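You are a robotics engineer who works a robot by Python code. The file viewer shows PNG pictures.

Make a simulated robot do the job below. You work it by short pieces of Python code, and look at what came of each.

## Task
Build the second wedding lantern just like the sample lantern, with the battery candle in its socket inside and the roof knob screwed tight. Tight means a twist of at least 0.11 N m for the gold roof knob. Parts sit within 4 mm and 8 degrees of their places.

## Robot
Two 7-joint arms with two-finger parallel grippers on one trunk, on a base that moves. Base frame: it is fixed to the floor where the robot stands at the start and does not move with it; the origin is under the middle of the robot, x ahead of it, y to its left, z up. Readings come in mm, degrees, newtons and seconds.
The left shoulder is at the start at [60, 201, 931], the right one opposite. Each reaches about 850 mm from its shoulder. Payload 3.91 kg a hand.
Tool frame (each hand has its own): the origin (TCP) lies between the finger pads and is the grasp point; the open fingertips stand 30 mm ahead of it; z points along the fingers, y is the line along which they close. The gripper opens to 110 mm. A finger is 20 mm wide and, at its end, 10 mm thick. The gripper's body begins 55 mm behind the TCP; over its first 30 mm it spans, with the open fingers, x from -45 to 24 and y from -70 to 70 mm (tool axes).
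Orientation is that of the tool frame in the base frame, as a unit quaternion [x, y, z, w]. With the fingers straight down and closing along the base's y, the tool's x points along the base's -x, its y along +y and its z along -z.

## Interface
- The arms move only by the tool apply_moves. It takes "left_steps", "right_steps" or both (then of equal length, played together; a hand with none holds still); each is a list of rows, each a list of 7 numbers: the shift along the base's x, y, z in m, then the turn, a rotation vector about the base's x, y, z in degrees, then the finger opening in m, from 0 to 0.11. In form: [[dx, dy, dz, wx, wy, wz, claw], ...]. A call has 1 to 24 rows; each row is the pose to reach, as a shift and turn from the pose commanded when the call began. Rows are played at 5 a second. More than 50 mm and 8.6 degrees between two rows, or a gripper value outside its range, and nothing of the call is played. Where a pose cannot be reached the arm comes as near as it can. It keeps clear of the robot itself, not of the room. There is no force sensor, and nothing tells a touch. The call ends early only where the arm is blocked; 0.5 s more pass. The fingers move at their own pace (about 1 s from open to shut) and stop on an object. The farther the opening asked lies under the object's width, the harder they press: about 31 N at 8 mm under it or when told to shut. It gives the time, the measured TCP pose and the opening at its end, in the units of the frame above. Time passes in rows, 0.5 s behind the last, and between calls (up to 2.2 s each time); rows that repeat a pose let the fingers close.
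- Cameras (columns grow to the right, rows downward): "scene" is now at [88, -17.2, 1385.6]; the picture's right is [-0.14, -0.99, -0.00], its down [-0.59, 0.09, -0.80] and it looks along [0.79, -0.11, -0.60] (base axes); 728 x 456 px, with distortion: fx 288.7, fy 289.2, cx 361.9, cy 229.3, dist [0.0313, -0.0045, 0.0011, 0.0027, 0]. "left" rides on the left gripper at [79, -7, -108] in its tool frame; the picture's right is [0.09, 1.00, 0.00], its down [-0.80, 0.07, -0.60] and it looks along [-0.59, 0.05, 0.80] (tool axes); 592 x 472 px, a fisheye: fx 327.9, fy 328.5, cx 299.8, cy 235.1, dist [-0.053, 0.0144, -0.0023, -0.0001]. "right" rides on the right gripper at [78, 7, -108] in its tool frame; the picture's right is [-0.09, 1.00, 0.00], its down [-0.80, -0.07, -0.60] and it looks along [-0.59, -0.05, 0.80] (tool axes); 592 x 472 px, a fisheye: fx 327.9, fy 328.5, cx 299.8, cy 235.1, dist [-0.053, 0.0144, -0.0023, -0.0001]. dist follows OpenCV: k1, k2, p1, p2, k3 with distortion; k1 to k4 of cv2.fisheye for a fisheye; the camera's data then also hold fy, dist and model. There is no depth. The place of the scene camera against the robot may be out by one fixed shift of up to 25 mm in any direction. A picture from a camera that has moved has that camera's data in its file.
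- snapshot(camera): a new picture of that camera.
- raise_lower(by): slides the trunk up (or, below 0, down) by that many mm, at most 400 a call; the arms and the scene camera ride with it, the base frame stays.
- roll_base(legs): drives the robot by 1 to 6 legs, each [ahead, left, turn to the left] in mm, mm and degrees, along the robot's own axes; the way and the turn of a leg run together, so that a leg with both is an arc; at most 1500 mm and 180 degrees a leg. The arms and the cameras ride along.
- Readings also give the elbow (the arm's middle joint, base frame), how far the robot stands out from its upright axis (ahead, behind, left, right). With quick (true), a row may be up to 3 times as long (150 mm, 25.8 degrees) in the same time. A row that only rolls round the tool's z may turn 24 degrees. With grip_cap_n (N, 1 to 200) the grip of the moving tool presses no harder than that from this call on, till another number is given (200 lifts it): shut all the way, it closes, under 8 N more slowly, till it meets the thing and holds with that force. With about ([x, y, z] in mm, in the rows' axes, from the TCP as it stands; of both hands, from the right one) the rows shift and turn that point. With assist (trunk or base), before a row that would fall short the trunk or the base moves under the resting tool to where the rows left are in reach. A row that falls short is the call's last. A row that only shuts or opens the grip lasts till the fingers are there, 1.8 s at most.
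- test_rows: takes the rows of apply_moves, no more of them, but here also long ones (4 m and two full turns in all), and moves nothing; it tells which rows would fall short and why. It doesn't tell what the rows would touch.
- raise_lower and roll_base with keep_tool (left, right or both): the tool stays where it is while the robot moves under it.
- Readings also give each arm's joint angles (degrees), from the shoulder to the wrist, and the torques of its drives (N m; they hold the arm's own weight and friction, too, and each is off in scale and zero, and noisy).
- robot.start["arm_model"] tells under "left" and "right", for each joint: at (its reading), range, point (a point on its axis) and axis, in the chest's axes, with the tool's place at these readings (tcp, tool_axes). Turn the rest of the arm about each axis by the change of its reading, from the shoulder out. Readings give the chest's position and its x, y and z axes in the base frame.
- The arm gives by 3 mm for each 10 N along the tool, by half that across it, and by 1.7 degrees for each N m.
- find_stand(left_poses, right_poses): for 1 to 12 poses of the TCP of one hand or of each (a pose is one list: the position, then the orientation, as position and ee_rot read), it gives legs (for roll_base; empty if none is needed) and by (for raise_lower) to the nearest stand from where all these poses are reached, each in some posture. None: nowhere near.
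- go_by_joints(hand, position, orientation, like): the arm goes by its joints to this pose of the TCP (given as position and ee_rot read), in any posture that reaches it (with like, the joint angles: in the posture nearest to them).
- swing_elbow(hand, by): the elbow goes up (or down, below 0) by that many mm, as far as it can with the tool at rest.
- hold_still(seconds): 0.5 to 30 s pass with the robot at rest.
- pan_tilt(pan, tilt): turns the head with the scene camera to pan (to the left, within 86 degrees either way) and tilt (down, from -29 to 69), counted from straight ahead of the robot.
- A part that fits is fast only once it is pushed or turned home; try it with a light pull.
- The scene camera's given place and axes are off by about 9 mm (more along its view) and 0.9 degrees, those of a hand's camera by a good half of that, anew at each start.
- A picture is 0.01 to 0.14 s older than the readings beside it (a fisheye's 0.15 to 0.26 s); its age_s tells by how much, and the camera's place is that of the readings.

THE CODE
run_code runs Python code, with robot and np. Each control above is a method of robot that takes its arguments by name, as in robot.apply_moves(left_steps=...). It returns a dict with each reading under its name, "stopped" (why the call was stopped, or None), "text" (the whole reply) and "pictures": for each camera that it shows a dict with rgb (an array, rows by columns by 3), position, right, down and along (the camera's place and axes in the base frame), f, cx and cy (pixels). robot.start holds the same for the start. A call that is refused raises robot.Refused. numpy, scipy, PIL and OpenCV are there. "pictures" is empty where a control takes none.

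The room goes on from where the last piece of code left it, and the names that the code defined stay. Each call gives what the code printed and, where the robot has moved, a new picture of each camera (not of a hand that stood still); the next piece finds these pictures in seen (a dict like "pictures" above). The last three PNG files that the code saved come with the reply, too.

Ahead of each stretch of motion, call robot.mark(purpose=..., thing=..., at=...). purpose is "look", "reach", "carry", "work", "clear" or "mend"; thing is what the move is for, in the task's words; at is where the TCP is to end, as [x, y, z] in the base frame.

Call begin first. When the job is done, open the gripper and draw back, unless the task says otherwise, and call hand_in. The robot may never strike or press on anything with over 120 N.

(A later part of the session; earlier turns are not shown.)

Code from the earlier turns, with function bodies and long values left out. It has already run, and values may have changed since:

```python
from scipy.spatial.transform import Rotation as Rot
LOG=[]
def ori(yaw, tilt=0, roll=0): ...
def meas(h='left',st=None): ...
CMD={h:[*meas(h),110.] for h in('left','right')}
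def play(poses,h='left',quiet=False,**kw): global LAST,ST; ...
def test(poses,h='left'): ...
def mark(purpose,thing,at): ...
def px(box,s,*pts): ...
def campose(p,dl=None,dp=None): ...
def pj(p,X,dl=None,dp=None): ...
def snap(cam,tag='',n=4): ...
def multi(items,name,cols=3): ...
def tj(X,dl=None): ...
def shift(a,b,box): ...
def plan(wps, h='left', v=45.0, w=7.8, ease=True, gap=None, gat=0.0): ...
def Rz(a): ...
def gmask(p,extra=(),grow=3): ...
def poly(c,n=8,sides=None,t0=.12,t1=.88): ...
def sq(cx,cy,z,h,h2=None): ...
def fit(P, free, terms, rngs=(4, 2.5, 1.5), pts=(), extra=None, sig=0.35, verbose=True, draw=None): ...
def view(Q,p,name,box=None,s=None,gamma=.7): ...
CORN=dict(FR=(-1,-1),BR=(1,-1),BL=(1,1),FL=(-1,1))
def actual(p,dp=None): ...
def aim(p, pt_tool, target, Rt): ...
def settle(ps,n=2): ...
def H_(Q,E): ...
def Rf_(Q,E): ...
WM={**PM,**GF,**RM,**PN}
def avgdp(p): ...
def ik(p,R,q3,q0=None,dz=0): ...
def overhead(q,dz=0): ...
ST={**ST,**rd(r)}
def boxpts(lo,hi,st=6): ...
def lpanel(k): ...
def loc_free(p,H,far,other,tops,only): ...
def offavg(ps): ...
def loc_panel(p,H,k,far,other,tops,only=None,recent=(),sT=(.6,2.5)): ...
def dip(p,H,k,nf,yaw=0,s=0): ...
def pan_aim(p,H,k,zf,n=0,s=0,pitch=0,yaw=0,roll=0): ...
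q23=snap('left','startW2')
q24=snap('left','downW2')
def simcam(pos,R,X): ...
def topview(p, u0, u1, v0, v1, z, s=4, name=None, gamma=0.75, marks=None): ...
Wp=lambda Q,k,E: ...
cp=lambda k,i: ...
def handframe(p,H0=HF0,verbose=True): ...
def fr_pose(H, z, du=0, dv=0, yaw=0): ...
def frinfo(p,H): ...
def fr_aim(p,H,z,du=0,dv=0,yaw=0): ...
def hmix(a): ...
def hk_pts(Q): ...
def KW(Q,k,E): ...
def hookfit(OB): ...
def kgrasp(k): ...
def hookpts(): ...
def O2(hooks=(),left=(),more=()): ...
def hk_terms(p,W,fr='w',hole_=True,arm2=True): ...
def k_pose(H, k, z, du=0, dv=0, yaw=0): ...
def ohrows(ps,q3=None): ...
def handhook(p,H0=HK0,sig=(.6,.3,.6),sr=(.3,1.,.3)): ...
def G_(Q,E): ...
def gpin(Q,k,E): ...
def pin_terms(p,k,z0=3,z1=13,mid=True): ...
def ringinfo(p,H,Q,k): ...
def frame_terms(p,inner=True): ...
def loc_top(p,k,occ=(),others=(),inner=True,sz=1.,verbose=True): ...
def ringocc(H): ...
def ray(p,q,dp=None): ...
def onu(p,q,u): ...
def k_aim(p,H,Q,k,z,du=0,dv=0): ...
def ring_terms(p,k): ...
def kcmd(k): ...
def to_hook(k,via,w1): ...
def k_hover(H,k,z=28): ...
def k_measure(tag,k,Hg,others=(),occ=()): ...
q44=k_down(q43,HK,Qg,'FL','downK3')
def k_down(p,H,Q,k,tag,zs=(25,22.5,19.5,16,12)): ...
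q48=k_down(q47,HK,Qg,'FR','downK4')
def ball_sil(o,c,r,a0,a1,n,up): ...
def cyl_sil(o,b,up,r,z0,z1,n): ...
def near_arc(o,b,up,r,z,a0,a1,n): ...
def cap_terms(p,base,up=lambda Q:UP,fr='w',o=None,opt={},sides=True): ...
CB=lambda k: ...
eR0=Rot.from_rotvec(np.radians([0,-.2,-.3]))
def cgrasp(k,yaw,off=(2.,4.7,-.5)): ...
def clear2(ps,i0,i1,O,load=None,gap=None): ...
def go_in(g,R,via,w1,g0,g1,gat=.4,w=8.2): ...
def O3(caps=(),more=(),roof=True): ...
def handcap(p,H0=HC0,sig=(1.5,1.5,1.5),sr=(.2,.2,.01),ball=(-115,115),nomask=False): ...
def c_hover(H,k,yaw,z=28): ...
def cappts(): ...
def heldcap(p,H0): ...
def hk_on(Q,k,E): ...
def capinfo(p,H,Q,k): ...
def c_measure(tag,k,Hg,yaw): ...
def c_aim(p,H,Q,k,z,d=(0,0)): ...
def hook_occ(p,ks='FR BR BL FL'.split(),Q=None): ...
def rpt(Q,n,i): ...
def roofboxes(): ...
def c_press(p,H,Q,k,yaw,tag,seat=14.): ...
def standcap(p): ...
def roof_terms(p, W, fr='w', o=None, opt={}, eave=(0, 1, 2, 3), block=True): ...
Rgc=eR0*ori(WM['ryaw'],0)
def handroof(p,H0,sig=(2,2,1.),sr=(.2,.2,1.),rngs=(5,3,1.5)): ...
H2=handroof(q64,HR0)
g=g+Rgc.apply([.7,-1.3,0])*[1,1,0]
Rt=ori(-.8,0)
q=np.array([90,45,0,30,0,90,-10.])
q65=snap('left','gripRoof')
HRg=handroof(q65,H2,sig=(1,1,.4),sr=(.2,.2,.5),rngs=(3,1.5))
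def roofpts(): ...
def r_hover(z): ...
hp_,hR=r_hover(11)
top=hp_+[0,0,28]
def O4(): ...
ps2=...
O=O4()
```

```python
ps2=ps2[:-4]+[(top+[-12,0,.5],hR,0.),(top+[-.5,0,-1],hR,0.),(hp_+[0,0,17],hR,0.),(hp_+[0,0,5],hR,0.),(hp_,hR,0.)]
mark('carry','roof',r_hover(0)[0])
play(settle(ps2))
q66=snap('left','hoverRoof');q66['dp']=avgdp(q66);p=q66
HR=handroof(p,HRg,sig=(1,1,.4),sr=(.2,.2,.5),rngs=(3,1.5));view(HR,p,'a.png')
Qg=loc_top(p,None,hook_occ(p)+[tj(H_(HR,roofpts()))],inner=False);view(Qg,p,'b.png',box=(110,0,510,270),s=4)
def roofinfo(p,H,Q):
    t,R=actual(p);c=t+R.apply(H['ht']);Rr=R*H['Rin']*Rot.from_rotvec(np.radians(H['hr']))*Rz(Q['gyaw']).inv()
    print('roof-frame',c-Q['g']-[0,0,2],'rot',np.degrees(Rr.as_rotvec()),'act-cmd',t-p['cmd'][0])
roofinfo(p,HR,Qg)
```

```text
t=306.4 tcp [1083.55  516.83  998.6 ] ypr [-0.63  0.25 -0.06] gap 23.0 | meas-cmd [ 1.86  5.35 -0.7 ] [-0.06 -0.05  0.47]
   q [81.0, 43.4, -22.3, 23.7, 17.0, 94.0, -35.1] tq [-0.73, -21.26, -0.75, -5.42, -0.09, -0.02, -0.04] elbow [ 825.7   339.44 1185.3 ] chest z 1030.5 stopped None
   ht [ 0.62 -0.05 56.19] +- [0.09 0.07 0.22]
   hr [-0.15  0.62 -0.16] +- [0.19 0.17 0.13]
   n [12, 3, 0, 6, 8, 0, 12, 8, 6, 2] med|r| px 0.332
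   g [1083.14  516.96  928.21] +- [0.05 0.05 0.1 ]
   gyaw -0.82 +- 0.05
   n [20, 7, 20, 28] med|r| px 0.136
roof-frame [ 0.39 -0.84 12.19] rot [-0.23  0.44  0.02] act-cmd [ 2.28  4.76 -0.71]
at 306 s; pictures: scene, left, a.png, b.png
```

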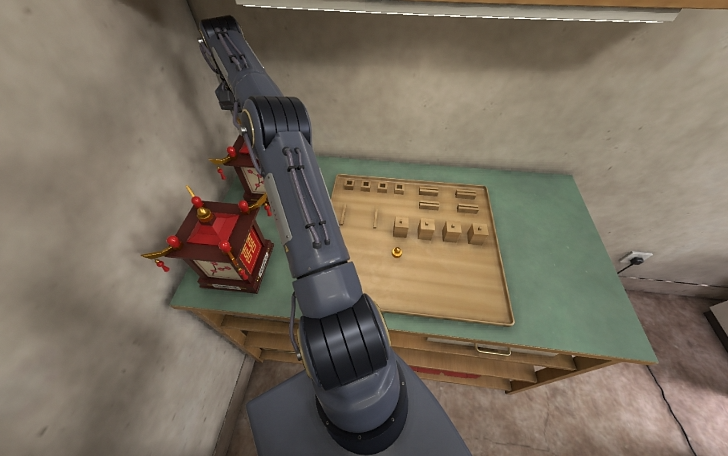

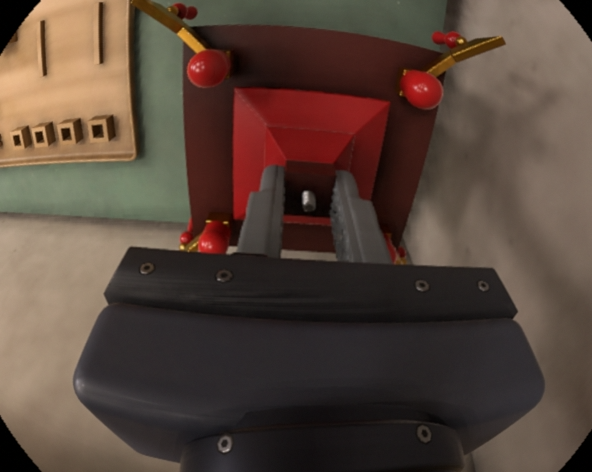

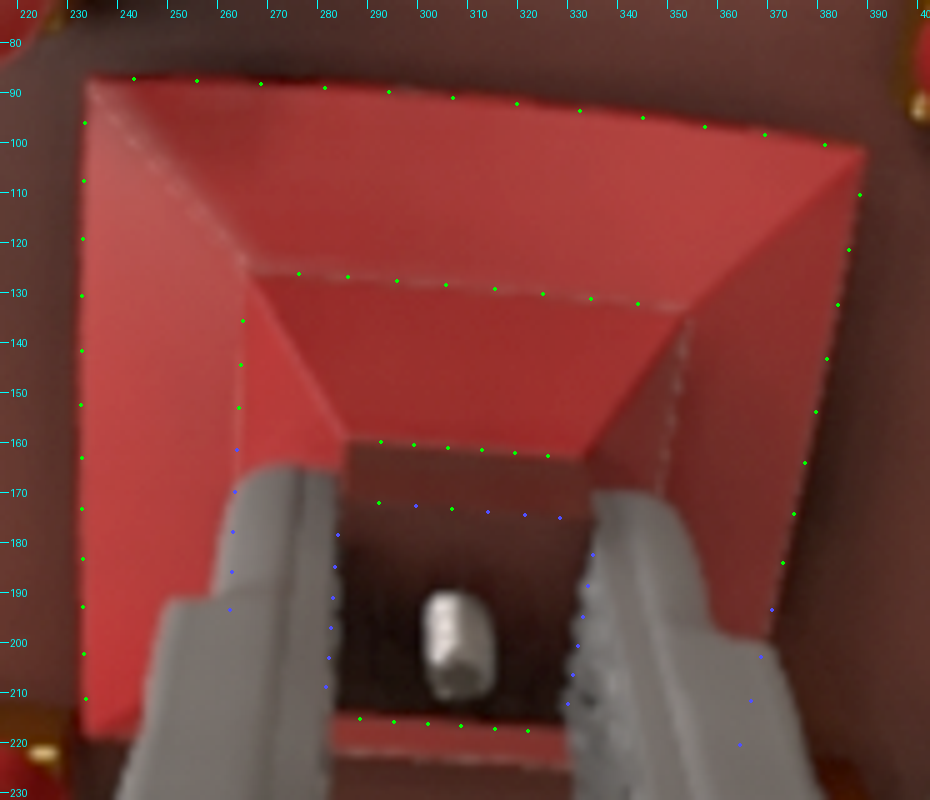

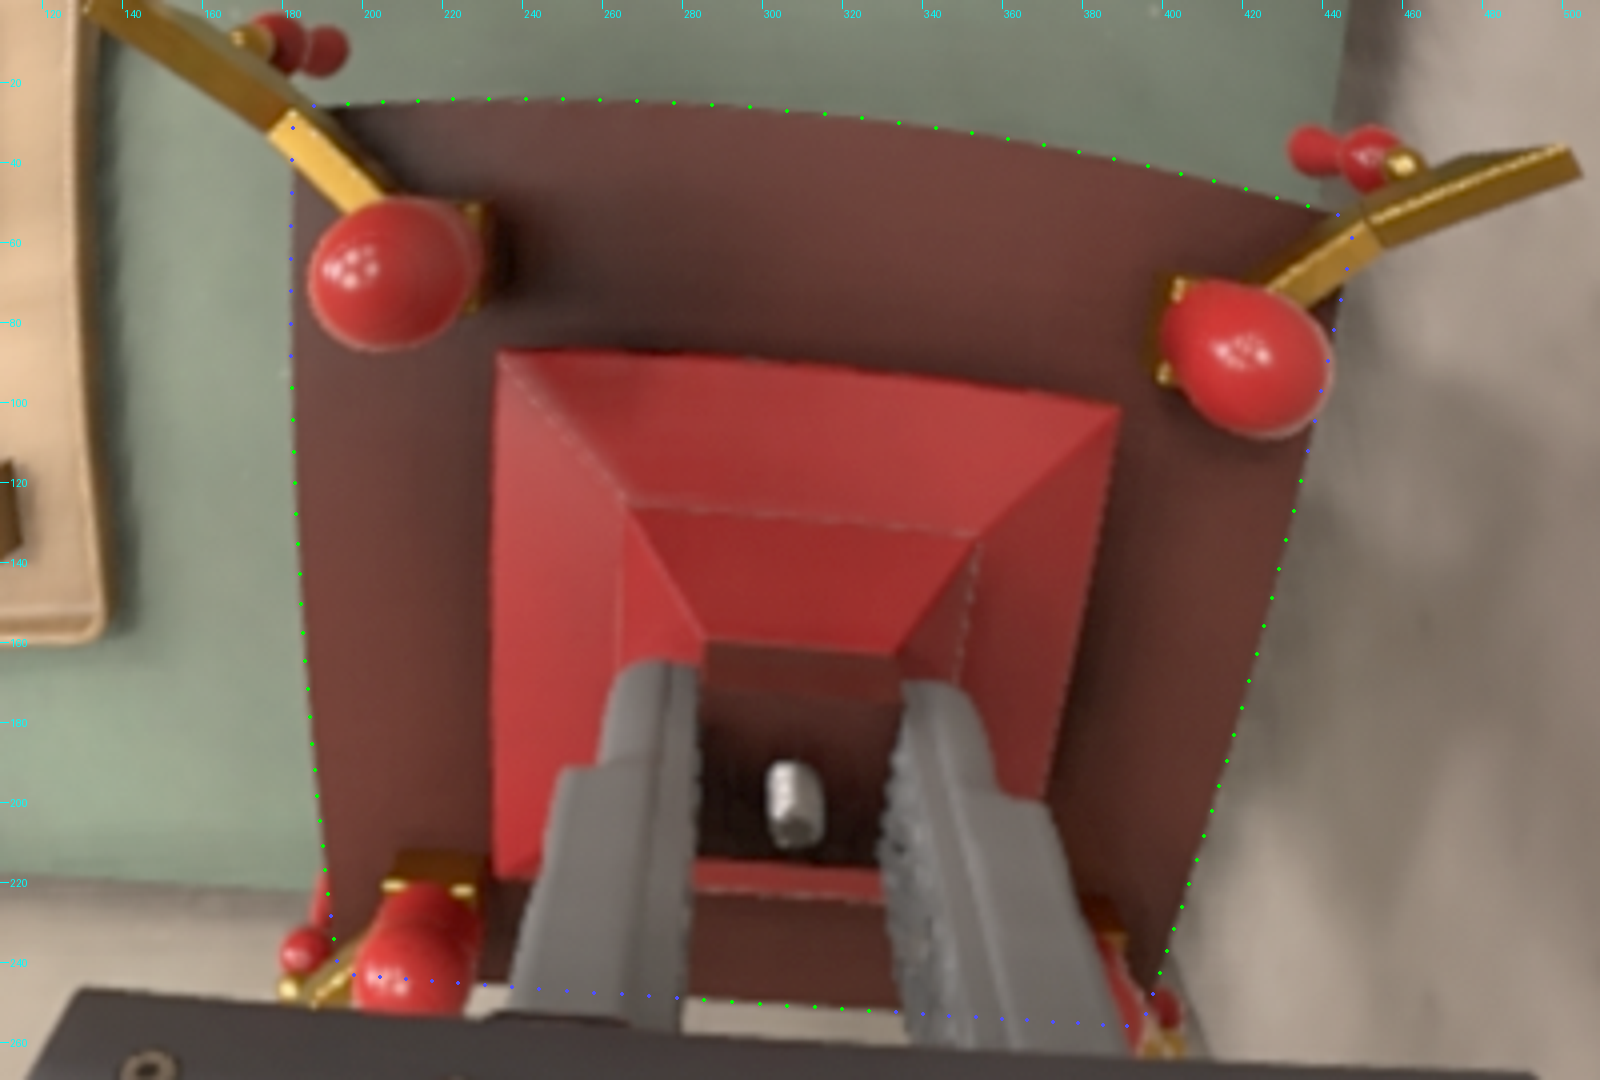

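```python
def eavefit(p,H0,sz=.3):
    p['occ']=[];p['msk']=gmask(p,grow=2);H=dict(H0);H['hr']=np.array([0,0,H0['hr'][2]])
    T=[(p,lambda Q:H_(Q,poly(sq(0,0,0,Q['rh']),16,[0,2],.04,.96)),'t'),(p,lambda Q:H_(Q,poly(sq(0,0,-2,Q['rh']),16,[3],.04,.96)),'t'),(p,lambda Q:H_(Q,poly(sq(0,0,0,Q['rh']),8,[1],.35,.65)),'t',dict(nomask=1))]
    return fit(H,dict(ht=[1,1,sz],hr=[.1,.1,.5],rh=.3),T,rngs=(2,1.2))
HE=eavefit(p,{**HR,'ht':np.array([.5,0,57.])});roofinfo(p,HE,Qg)
def r_aim(p,H,Q,z,du=0,dv=0):
    Rt=Rz(Q['gyaw'])*(H['Rin']*Rot.from_rotvec(np.radians(H['hr']))).inv()
    return aim(p,H['ht'],Q['g']+[du,dv,2+z],Rt)
print(r_aim(p,HE,Qg,10)[0]-CMD['left'][0])
```

```text
ht [-0.18  0.   56.9 ] +- [0.14 0.06 0.29]
   hr [-0.02 -0.01 -0.08] +- [0.1  0.09 0.11]
   rh 42.99 +- 0.08
   n [26, 16, 7] med|r| px 0.2
roof-frame [ 1.19 -0.8  11.48] rot [-0.1  -0.19  0.1 ] act-cmd [ 2.28  4.76 -0.71]
[-1.    0.71 -1.48]
at 306 s; pictures: none, as the robot has not moved
```

```python
A=lambda z,e=0:(*r_aim(q66,HE,Qg,z,.15+.85*e,.53*e),0.)
play([A(z) for z in(9.5,7.5,5.5,3.5,2)]);d=meas()[0]-CMD['left'][0]
q67=snap('left','inRoof');q67['dp']=avgdp(q67);p=q67;H3=eavefit(p,HE)
g0=WM['g'].copy();WM['g']=Qg['g'];Q3=loc_top(p,None,hook_occ(p)+[tj(H_(HR,roofpts()))],inner=False);WM['g']=g0;roofinfo(p,H3,Q3)
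```

```text
t=307.7 tcp [1084.56  515.87  991.  ] ypr [-0.63 -0.33 -0.08] gap 23.0 | meas-cmd [3.72 3.68 1.18] [-0.17  0.34  0.57]
   q [80.8, 43.8, -22.4, 24.7, 16.7, 93.0, -35.3] tq [-0.99, -20.3, -0.69, -5.47, -0.09, 0.04, -0.01] elbow [ 825.24  338.55 1178.6 ] chest z 1030.5 stopped None
   ht [-0.28 -0.02 56.91] +- [0.14 0.06 0.29]
   hr [-0.01  0.02 -0.11] +- [0.1  0.09 0.1 ]
   rh 42.94 +- 0.08
   n [26, 16, 7] med|r| px 0.135
   g [1083.83  516.27  929.35] +- [0.05 0.04 0.1 ]
   gyaw -0.9 +- 0.05
   n [26, 0, 19, 27] med|r| px 0.103
roof-frame [-0.14 -0.29  3.  ] rot [0.   0.38 0.17] act-cmd [2.92 3.8  1.43]
at 308 s; pictures: scene, left
```

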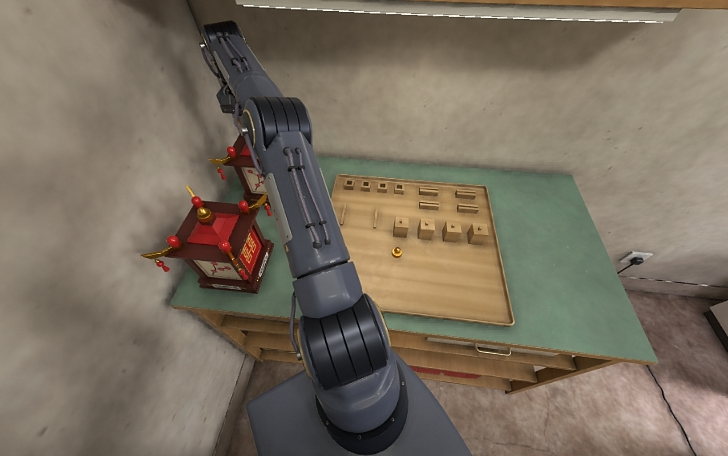

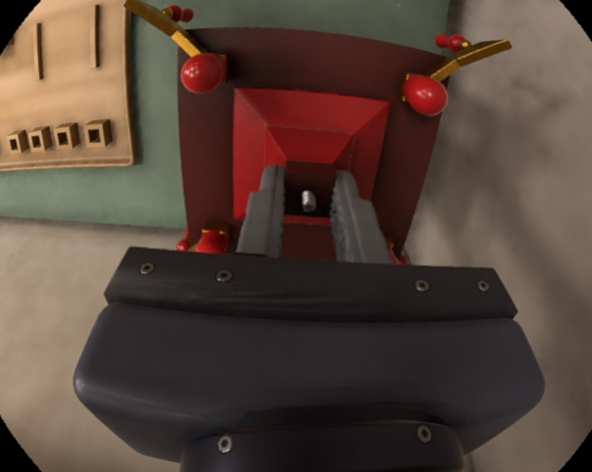

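```python
mark('work','roof',A(0)[0])
play([A(-1,.1),A(-5,.7),A(-9,1.4),A(-9,1.4)])
def roofnow(tag):
    p=snap('left',tag);p['dp']=avgdp(p);H3=eavefit(p,HE)
    g0=WM['g'].copy();WM['g']=Qg['g'];Q3=loc_top(p,None,hook_occ(p)+[tj(H_(HR,roofpts()))],inner=False);WM['g']=g0;roofinfo(p,H3,Q3);return p
q68=roofnow('pressRoof')
```

```text
t=308.6 tcp [1084.29  515.74  990.6 ] ypr [-0.63 -0.03  0.11] gap 23.0 | meas-cmd [ 2.26  2.81 11.78] [0.01 0.03 0.57]
   q [80.9, 44.0, -22.3, 24.7, 16.7, 92.6, -35.3] tq [0.11, -10.01, 0.28, -0.15, 0.0, -0.27, -0.03] elbow [ 827.62  339.14 1180.7 ] chest z 1030.3 stopped None
   ht [-0.29 -0.03 56.91] +- [0.14 0.06 0.29]
   hr [-0.01  0.01 -0.12] +- [0.1  0.09 0.11]
   rh 42.91 +- 0.08
   n [26, 16, 7] med|r| px 0.177
   g [1083.65  516.41  929.18] +- [0.04 0.04 0.1 ]
   gyaw -0.93 +- 0.05
   n [26, 0, 19, 28] med|r| px 0.097
roof-frame [-0.13 -0.23  2.33] rot [0.1  0.1  0.15] act-cmd [ 1.28  3.17 11.6 ]
at 309 s; pictures: scene
```

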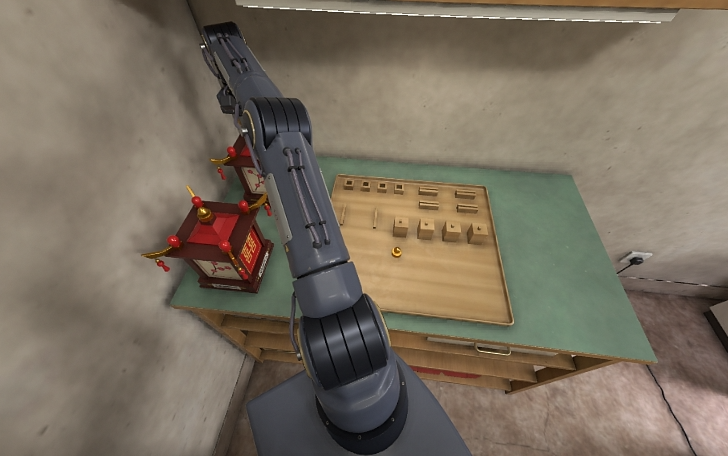

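```python
multi([(q48,(0,120,190,320),5),(q44,(390,170,592,310),4.7)],'a.png',2)
multi([(q24,(490,220,592,300),9),(q23,(480,60,592,170),8)],'b.png',2)
```

```text
at 309 s; pictures: a.png, b.png
```

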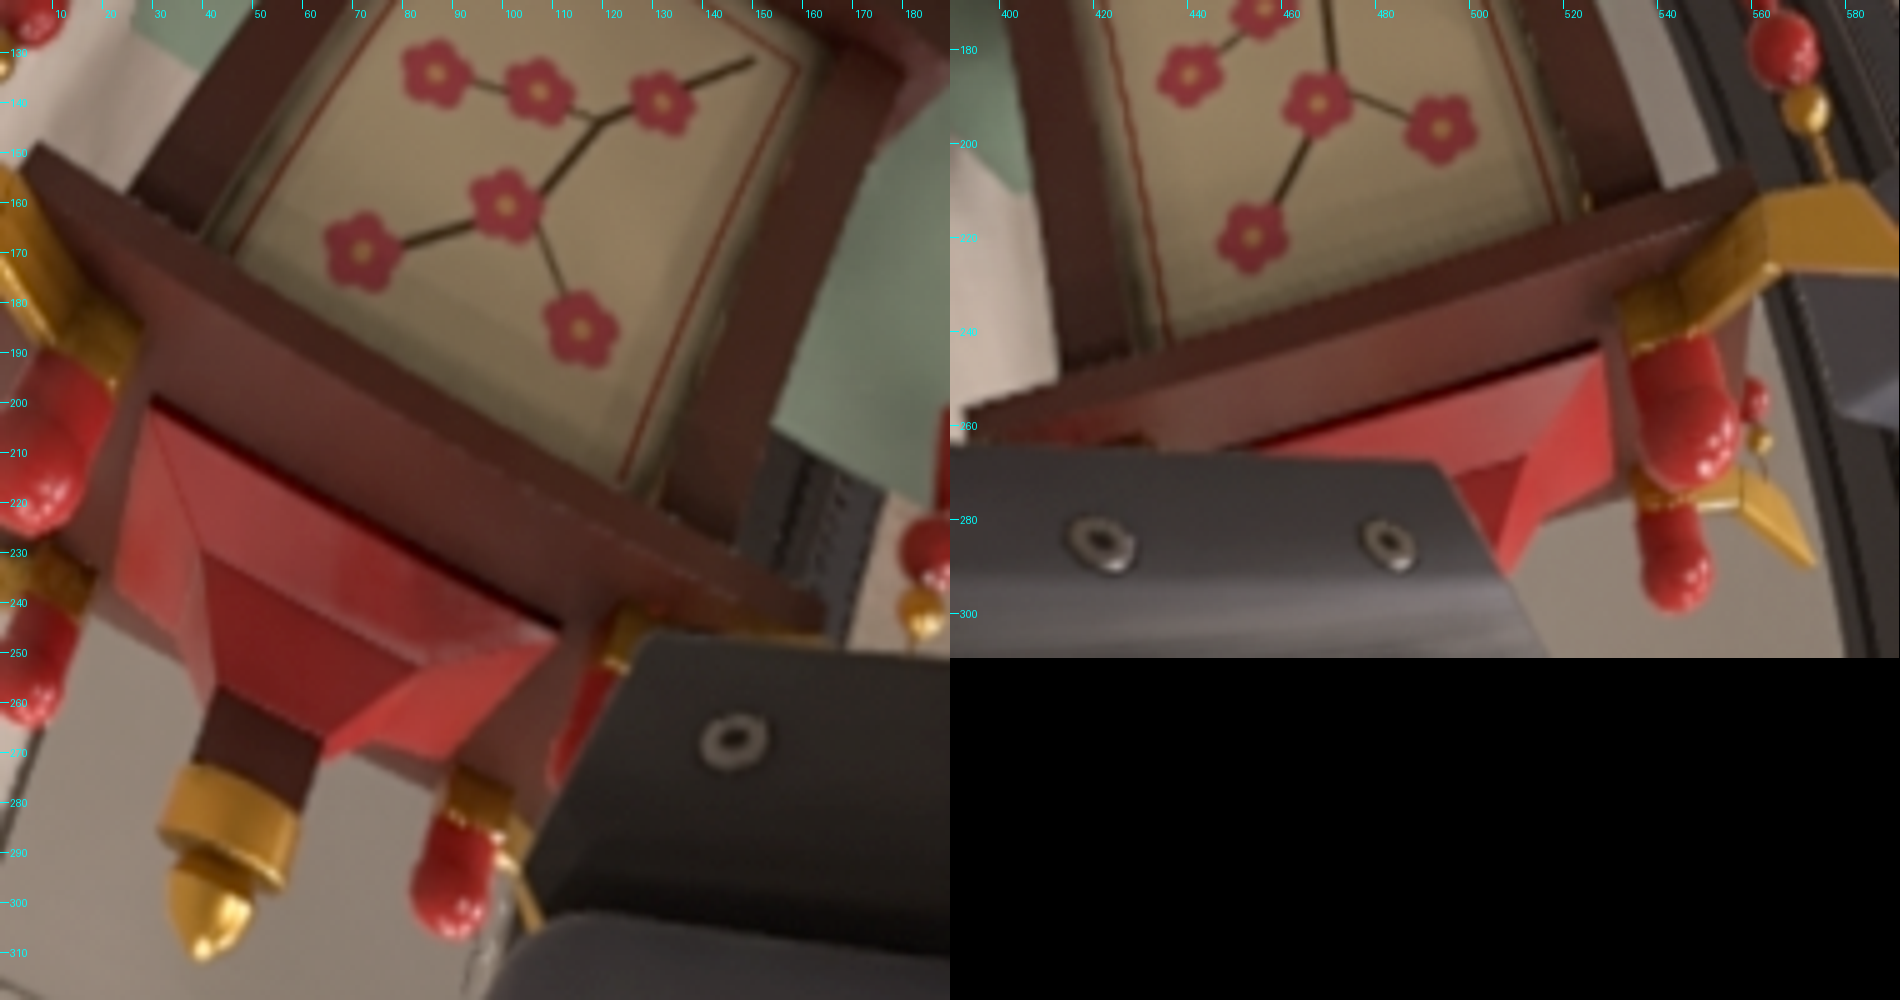

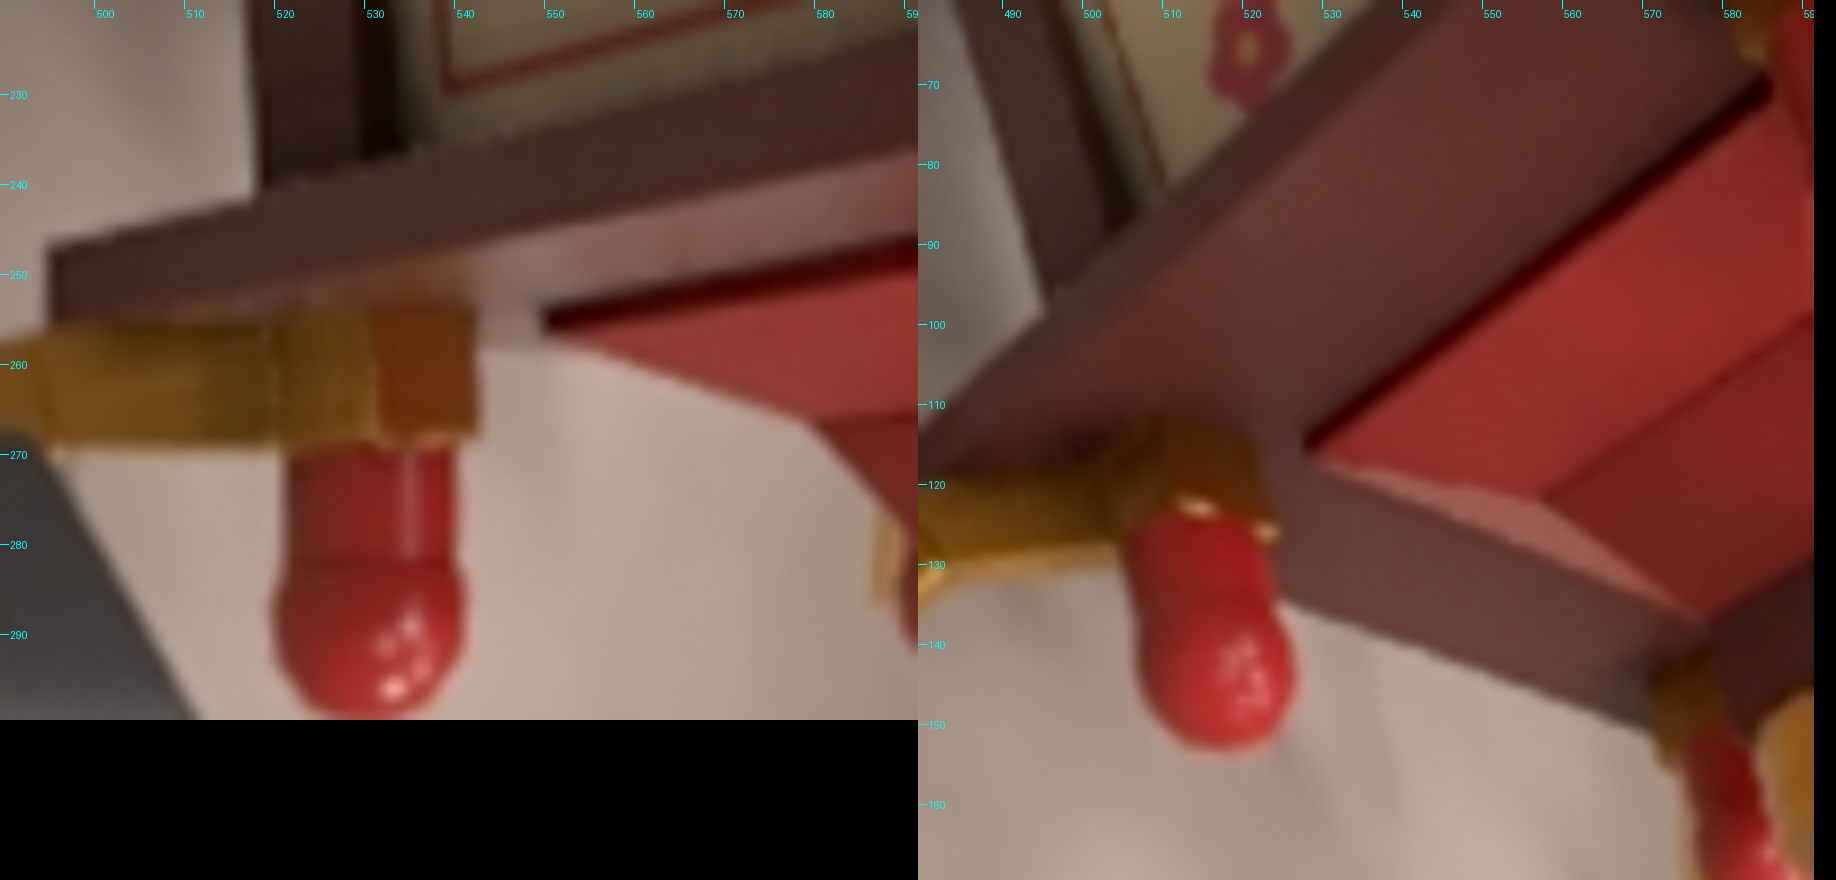

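```python
play([A(-14,2.2),A(-19,3),A(-19,3)])
q69=roofnow('pressRoof2')
for n,bx in(('FR cap',(175,48,232,98)),('FL cap',(398,68,452,120)),('roof',(240,92,380,160))): print(n,shift(q68,q69,bx))
```

```text
t=309.3 tcp [1084.16  515.56  990.5 ] ypr [-0.63  0.28  0.3 ] gap 23.0 | meas-cmd [ 0.76  1.79 21.68] [ 0.2  -0.28  0.57]
   q [80.8, 44.1, -22.2, 24.8, 16.7, 92.2, -35.3] tq [-0.01, 0.35, 0.86, 4.67, 0.05, -0.35, -0.01] elbow [ 827.62  339.14 1180.7 ] chest z 1031.5 stopped None
   ht [-0.29 -0.06 56.92] +- [0.14 0.06 0.29]
   hr [-0.01  0.02 -0.11] +- [0.1  0.09 0.11]
   rh 42.91 +- 0.08
   n [26, 16, 7] med|r| px 0.174
   g [1084.01  516.45  929.21] +- [0.04 0.04 0.1 ]
   gyaw -0.93 +- 0.05
   n [26, 0, 19, 27] med|r| px 0.08
roof-frame [-0.11 -0.35  2.21] rot [ 0.29 -0.19  0.16] act-cmd [ 0.    2.09 21.5 ]
FR cap [-0.23  0.25]
FL cap [-0.08 -0.02]
roof [-0.06 -0.05]
at 309 s; pictures: scene
```

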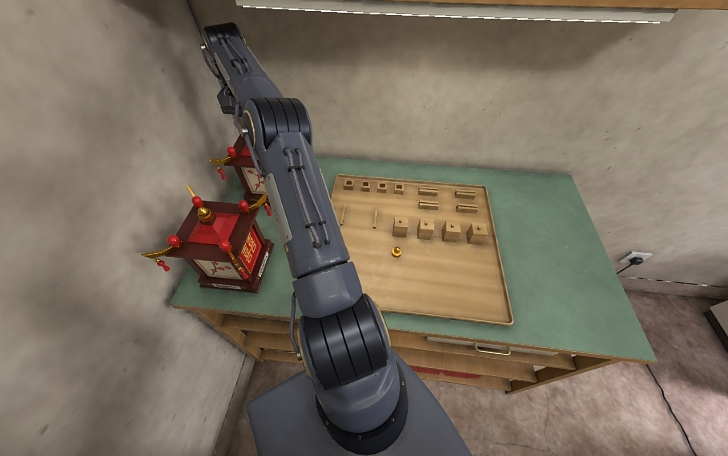

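```python
play([A(-8,1.3),A(1,.1),A(5.2),A(5.2)])
q70=roofnow('pullRoof')
for n,bx in(('FR cap',(175,48,232,98)),('FL cap',(398,68,452,120)),('roof',(240,92,380,160)),('holders',(10,110,125,160))): print(n,shift(q68,q70,bx))
```

```text
t=310.3 tcp [1083.22  518.22  992.9 ] ypr [-0.63 -0.47  0.01] gap 23.0 | meas-cmd [ 2.38  6.03 -0.12] [-0.08  0.48  0.57]
   q [81.0, 43.6, -22.1, 24.3, 16.6, 93.5, -35.3] tq [-0.15, -19.94, -0.28, -6.15, -0.02, 0.06, 0.03] elbow [ 827.52  340.75 1179.9 ] chest z 1028.8 stopped None
   ht [-0.13 -0.11 56.91] +- [0.14 0.06 0.29]
   hr [-0.01  0.06 -0.  ] +- [0.1  0.09 0.11]
   rh 42.96 +- 0.08
   n [26, 16, 7] med|r| px 0.203
   g [1083.74  517.83  930.96] +- [0.05 0.04 0.1 ]
   gyaw -0.73 +- 0.05
   n [25, 0, 19, 26] med|r| px 0.108
roof-frame [-0.53 -0.4   3.14] rot [-0.03  0.56  0.06] act-cmd [ 2.74  5.38 -0.01]
FR cap [0.37 0.2 ]
FL cap [-0.84 -0.47]
roof [-0.13 -0.27]
holders [1.19 0.54]
at 310 s; pictures: scene, right, left
```

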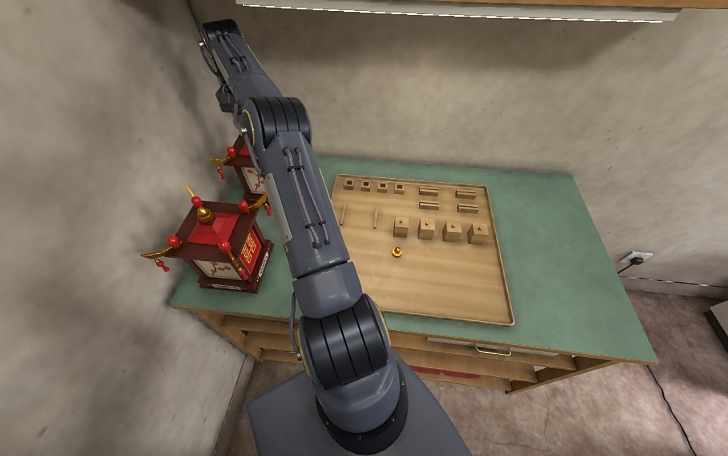

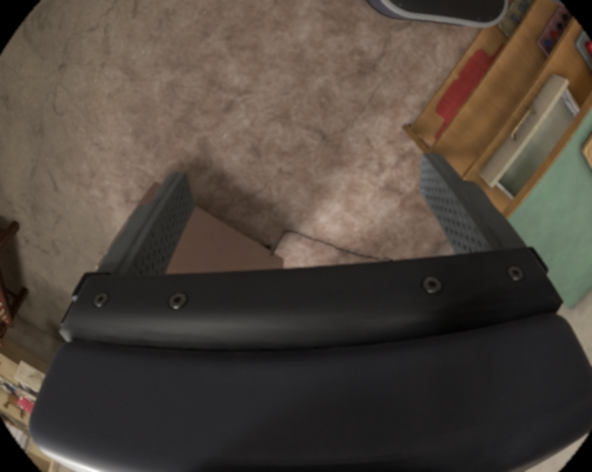

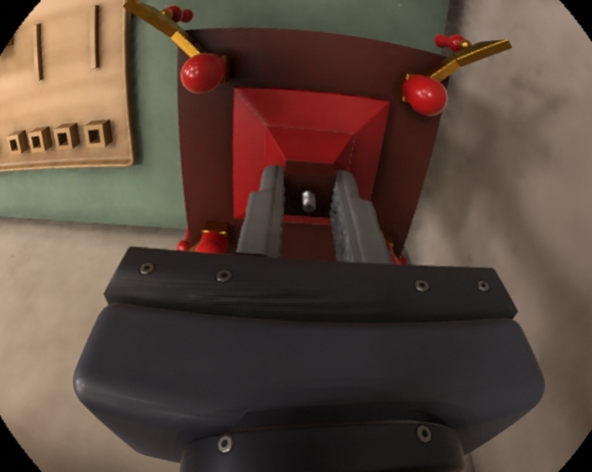

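```python
play([A(8),A(8),A(8)])
q71=roofnow('pullRoof2')
for n,bx in(('FR cap',(175,48,232,98)),('FL cap',(398,68,452,120)),('roof',(240,92,380,160)),('holders',(10,110,125,160))): print(n,shift(q68,q71,bx))
```

```text
t=310.9 tcp [1083.09  516.17  995.8 ] ypr [-0.63 -0.45 -0.1 ] gap 23.0 | meas-cmd [ 2.25  3.98 -0.02] [-0.19  0.45  0.57]
   q [81.1, 43.7, -22.1, 23.6, 16.6, 94.2, -35.2] tq [-0.3, -20.27, -0.55, -5.61, -0.03, -0.03, 0.07] elbow [ 827.52  340.75 1179.9 ] chest z 1029.1 stopped None
   ht [-0.08 -0.09 56.91] +- [0.14 0.06 0.29]
   hr [-0.01  0.06  0.03] +- [0.1  0.09 0.11]
   rh 42.97 +- 0.08
   n [26, 16, 7] med|r| px 0.205
   g [1083.82  516.43  928.25] +- [0.05 0.04 0.1 ]
   gyaw -0.76 +- 0.05
   n [24, 0, 19, 27] med|r| px 0.11
roof-frame [-1.17 -0.11  8.67] rot [-0.08  0.53  0.19] act-cmd [2.19 4.3  0.01]
FR cap [3.28 0.14]
FL cap [-4.98 -1.27]
roof [-0.1  -0.25]
holders [ 3.47 -0.88]
at 311 s; pictures: scene, left
```

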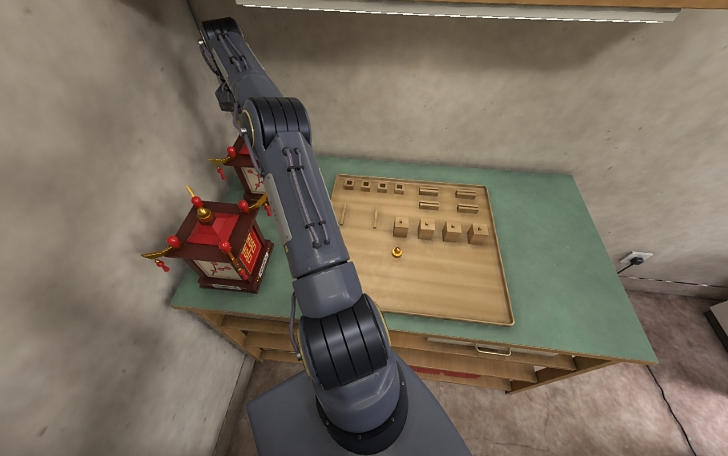

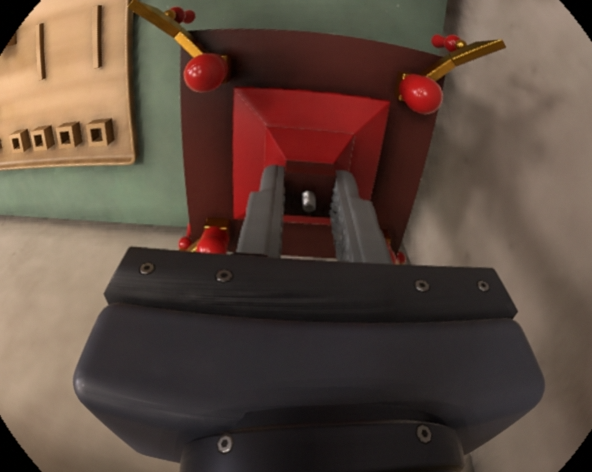

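```python
L={p['tag']:p for p in LOG}
PS=[L[t] for t in('atC3','atC4','atRoof','atC1')]
for p in PS: p['occ']=[];p['msk']=gmask(p,grow=2)
T=[]
for p,ev in zip(PS,((0,2,3),(0,3),(0,2,3),(1,))):
    o=Rz(-WM['ryaw']).apply(campose(p,None,p['dp'])[0]-WM['r']);print(p['tag'],o.round())
    for s,d in enumerate((-o[1],o[0],o[1],-o[0])):
        if s in ev:
            if d>60 and p['tag']!='atRoof': T+=[(p,lambda Q,s=s:Rf_(Q,poly(sq(0,0,0,Q['rh']),12,[s],.06,.94)),'w',dict(rng=1.6)),(p,lambda Q,s=s:Rf_(Q,poly(sq(0,0,-Q['rim'],Q['rh']),12,[s],.06,.94)),'w',dict(rng=1.6))]
            else: T.append((p,lambda Q,s=s,f=float(d>43):Rf_(Q,poly(sq(0,0,-Q['rim']*f,Q['rh']),12,[s],.06,.94)),'w',dict(rng=3)))
T+=cap_terms(L['atC3'],CB('C3'))+cap_terms(L['atC3'],CB('C4'))+cap_terms(L['atC4'],CB('C4'))+cap_terms(L['atC1'],CB('C1'))
WM['rim']=2.1
dps={'dp:'+p['tag']:p['dp'] for p in PS}
Q=fit({**WM,**dps},{'r':[2,2,3],'ryaw':1,'rh':1,'rim':.7,'C1':2.,'C3':2.,'C4':2.,'cz':2,'crc':.2,'crb':.2,'chb':.3,**{k:[.55,.55,.55,.12,.12,.12] for k in dps}},T,rngs=(3,2,1.5,1.2))
print('eave over floor',Q['r'][2]-Q['cz'])
view(Q,L['atC3'],'a.png');view(Q,L['atC1'],'b.png',box=(0,0,200,140),s=5);view(Q,L['atC4'],'c.png')
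```

```text
atC3 [-129.   46.  105.]
atC4 [-145.   35.  148.]
atRoof [-77. -12. 176.]
atC1 [ 43.  90. 106.]
   r [870.15 193.04 771.46] +- [0.34 0.36 0.53]
   ryaw -25.9 +- 0.09
   rh 42.74 +- 0.14
   rim 0.03 +- 0.09
   C1 [1001.49  139.67] +- [0.61 0.91]
   C3 [903.32 280.6 ] +- [0.86 0.34]
   C4 [832.48 280.33] +- [0.46 0.34]
   cz 762.92 +- 0.79
   crc 8.73 +- 0.07
   crb 9.74 +- 0.07
   chb 14.16 +- 0.14
   dp:atC3 [-0.44  0.21 -0.68 -0.03  0.05 -0.11] +- [0.32 0.33 0.33 0.09 0.1  0.08]
   dp:atC4 [ 0.41  0.54 -0.72  0.02 -0.02  0.18] +- [0.35 0.34 0.34 0.1  0.12 0.08]
   dp:atRoof [ 0.54 -0.21  1.71  0.04 -0.03  0.06] +- [0.31 0.34 0.4  0.12 0.12 0.1 ]
   dp:atC1 [-0.6  -0.18 -1.66  0.04 -0.03  0.05] +- [0.47 0.52 0.38 0.12 0.12 0.1 ]
   n [12, 12, 12, 12, 7, 10, 10, 7, 7, 12, 11, 22, 11, 6, 22, 11, 5, 22, 11, 6, 22, 11, 6] med|r| px 0.155
eave over floor 8.53542783565456
at 311 s; pictures: a.png, b.png, c.png
```

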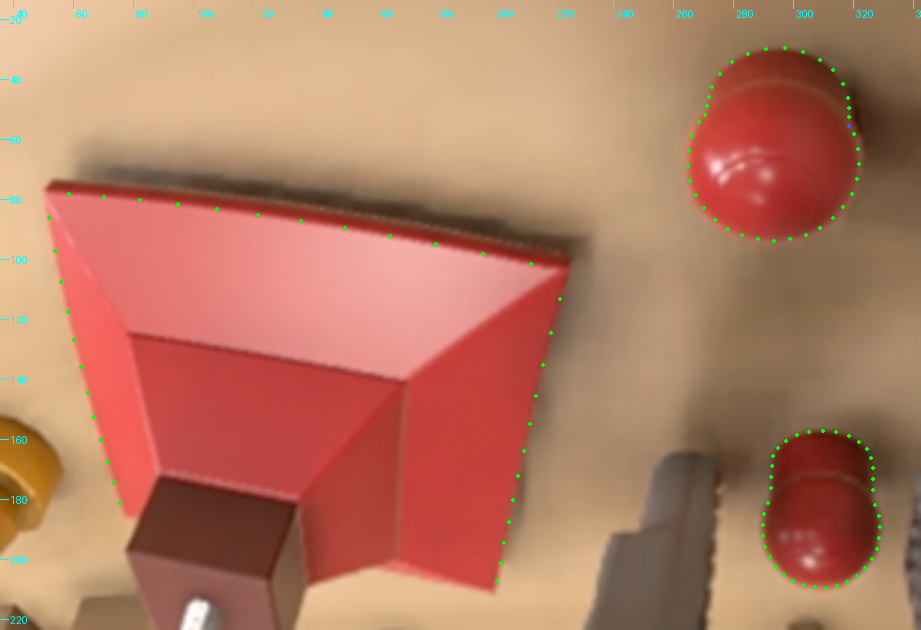

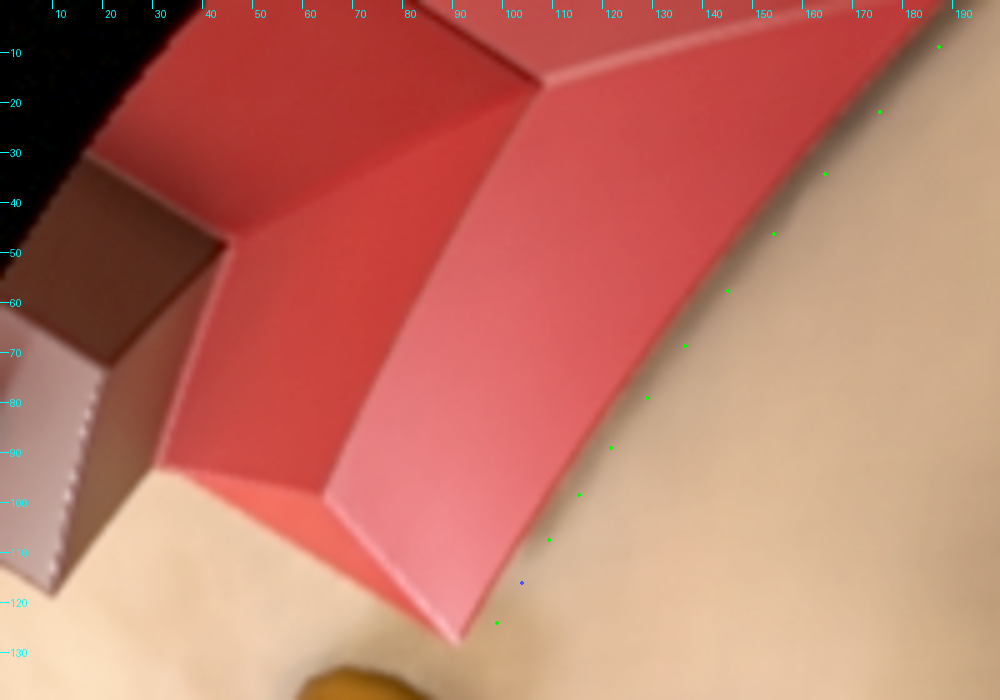

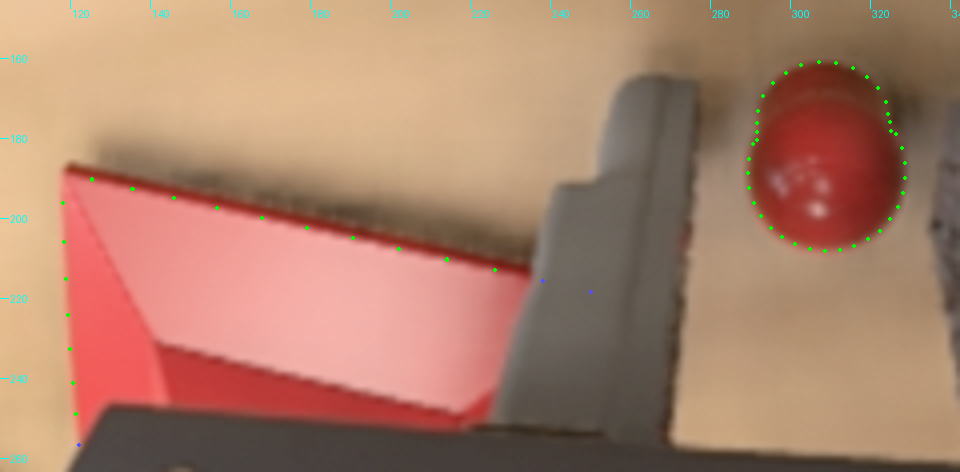

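```python
CS=[('atC3',(52,76)),('atC3',(224,102)),('atC3',(202,210)),('atC3',(77,186)),('atRoof',(233,86)),('atRoof',(387,101)),('atC1',(91,128)),('atC4',(119,187)),('gripRoof',(234,218))]
multi([(L[t],(x-10,y-10,x+10,y+10),20) for t,(x,y) in CS],'a.png',3)
```

```text
at 311 s; pictures: a.png
```

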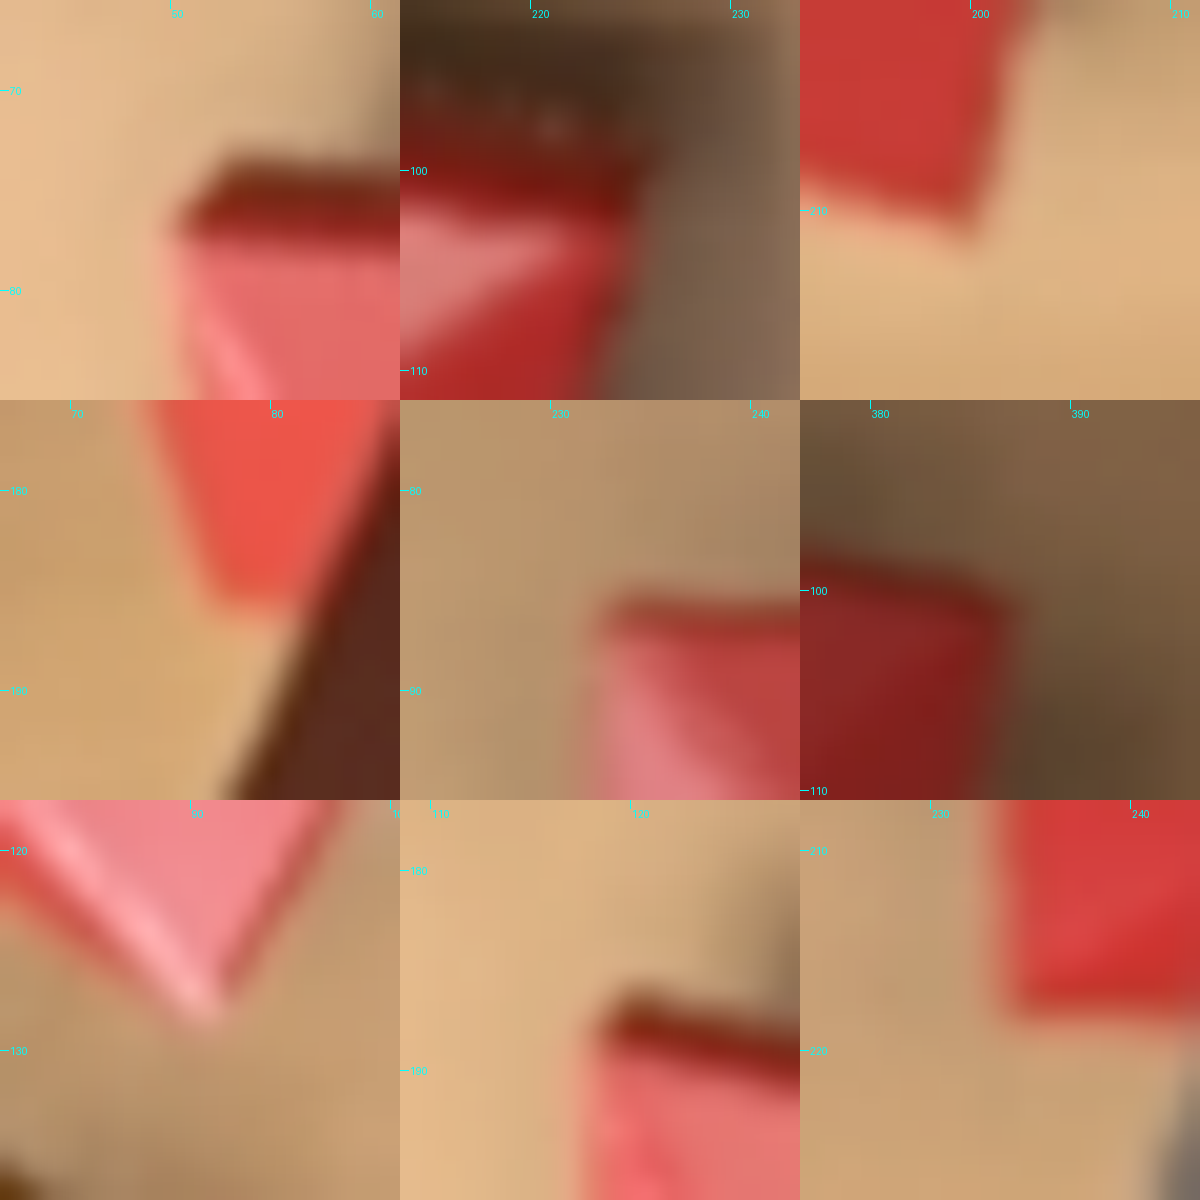

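```python
cp=[(0,0,0,(175,238)),(0,0,1,(230,155)),(1,3,0,(240,228)),(1,3,1,(255,145)),(2,2,0,(178,240)),(3,1,0,(210,215)),(4,0,0,(198,225)),(4,0,1,(215,195)),(5,3,0,(220,212)),(6,1,0,(208,232)),(7,0,0,(190,240)),(7,0,1,(230,188))]
pp=[(L[CS[j][0]],(lambda Q,i=i,f=f:Rf_(Q,sq(0,0,-Q['rim']*f,Q['rh'])[i])),'w',px((CS[j][1][0]-10,CS[j][1][1]-10),20,c)[0],.3) for j,i,f,c in cp]
T=cap_terms(L['atC3'],CB('C3'))+cap_terms(L['atC3'],CB('C4'))+cap_terms(L['atC4'],CB('C4'))
for tags in(('atC3','atC4','atRoof'),('atC3','atC4','atRoof','atC1')):
    dps={'dp:'+t:L[t]['dp'] for t in tags}
    Q=fit({**WM,**dps},{'r':[2,2,3],'ryaw':1,'rh':1,'rim':.7,'C3':2.,'C4':2.,'cz':2,'crc':.2,'crb':.2,'chb':.3,**{k:[.55,.55,.55,.12,.12,.12] for k in dps}},T,pts=[x for x in pp if x[0]['tag'] in tags],rngs=(2,1.5,1.2))
    print('eave over floor',Q['r'][2]-Q['cz'],[np.round(pj(p,fn(Q),None,Q['dp:'+p['tag']])-q,1).tolist() for p,fn,_,q,_ in pp if p['tag'] in tags])
```

```text
r [869.97 193.15 771.14] +- [0.6  0.52 0.85]
   ryaw -25.75 +- 0.11
   rh 42.85 +- 0.24
   rim 2.91 +- 0.19
   C3 [903.02 280.65] +- [0.97 0.35]
   C4 [832.37 280.33] +- [0.51 0.35]
   cz 763.27 +- 0.93
   crc 8.76 +- 0.08
   crb 9.7 +- 0.07
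   chb 13.99 +- 0.16
   dp:atC3 [-0.43  0.15 -0.69  0.12  0.08 -0.06] +- [0.33 0.35 0.39 0.09 0.09 0.09]
   dp:atC4 [ 0.39  0.52 -0.78  0.02 -0.    0.08] +- [0.35 0.35 0.39 0.11 0.12 0.09]
   dp:atRoof [-0.14  0.21  0.45  0.03 -0.01  0.09] +- [0.36 0.43 0.47 0.12 0.12 0.1 ]
   n [22, 11, 6, 22, 11, 5, 22, 11, 6] med|r| px 0.159
eave over floor 7.86601431802319 [[-0.4, -0.5], [0.1, -0.0], [-0.6, 0.2], [0.0, 0.2], [0.3, -0.0], [0.1, -0.3], [-0.1, -0.1], [0.0, 0.5], [0.3, -0.1], [0.0, -0.0], [0.1, 0.1]]
   r [868.97 193.67 772.73] +- [0.34 0.38 0.53]
   ryaw -25.76 +- 0.12
   rh 42.47 +- 0.15
   rim 2.93 +- 0.19
   C3 [902.73 280.29] +- [0.96 0.33]
   C4 [832.19 279.99] +- [0.5  0.33]
   cz 763.97 +- 0.9
   crc 8.74 +- 0.08
   crb 9.68 +- 0.07
   chb 13.97 +- 0.16
   dp:atC3 [-0.5  -0.2  -0.18  0.07  0.07 -0.07] +- [0.33 0.32 0.35 0.09 0.09 0.09]
   dp:atC4 [ 0.46  0.16 -0.56  0.02 -0.    0.07] +- [0.35 0.33 0.37 0.11 0.12 0.09]
   dp:atRoof [-0.43  0.48  0.39  0.04  0.01  0.08] +- [0.32 0.36 0.46 0.12 0.12 0.11]
   dp:atC1 [ 0.45 -0.01 -1.12  0.04 -0.1   0.03] +- [0.49 0.46 0.45 0.12 0.12 0.12]
   n [22, 11, 6, 22, 11, 5, 22, 11, 6] med|r| px 0.161
eave over floor 8.756461120662948 [[-0.5, -0.4], [0.0, -0.1], [-0.6, 0.3], [-0.0, 0.2], [0.3, 0.0], [0.1, -0.3], [-0.1, -0.1], [0.0, 0.4], [0.3, -0.1], [0.1, -0.1], [0.0, -0.0], [0.1, 0.1]]
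at 311 s; pictures: none, as the robot has not moved
```

```python
WM['rim']=3.
B=lambda z,e=0:(*r_aim(q66,HE,Qg,z,1.1+.85*e,.15+.53*e),0.)
play([B(7),B(4.5),B(2),B(-3,.5),B(-9,1.2),B(-9,1.2)])
q72=roofnow('pressRoof3')
for n,bx in(('FR cap',(175,48,232,98)),('FL cap',(398,68,452,120)),('roof',(240,92,380,160))): print(n,shift(q68,q72,bx))
```

```text
t=312.2 tcp [1084.1   517.53  990.1 ] ypr [-0.63  0.31  0.19] gap 23.0 | meas-cmd [ 1.29  4.56 11.28] [ 0.09 -0.31  0.57]
   q [80.9, 43.8, -22.0, 25.1, 16.5, 92.1, -35.4] tq [0.57, -9.92, 0.3, 0.35, -0.11, -0.19, -0.01] elbow [ 829.16  340.09 1183.3 ] chest z 1031.7 stopped None
   ht [-0.17 -0.12 56.92] +- [0.14 0.06 0.29]
   hr [-0.01  0.07 -0.05] +- [0.1  0.09 0.11]
   rh 42.91 +- 0.08
   n [26, 16, 7] med|r| px 0.193
   g [1083.74  517.36  929.27] +- [0.04 0.05 0.1 ]
   gyaw -0.89 +- 0.05
   n [20, 0, 19, 28] med|r| px 0.098
roof-frame [ 0.29 -0.24  2.18] rot [ 0.24 -0.23  0.15] act-cmd [ 0.76  4.03 11.55]
FR cap [-0.73 -0.69]
FL cap [ 0.04 -0.74]
roof [-0.14 -0.2 ]
at 312 s; pictures: scene, left
```

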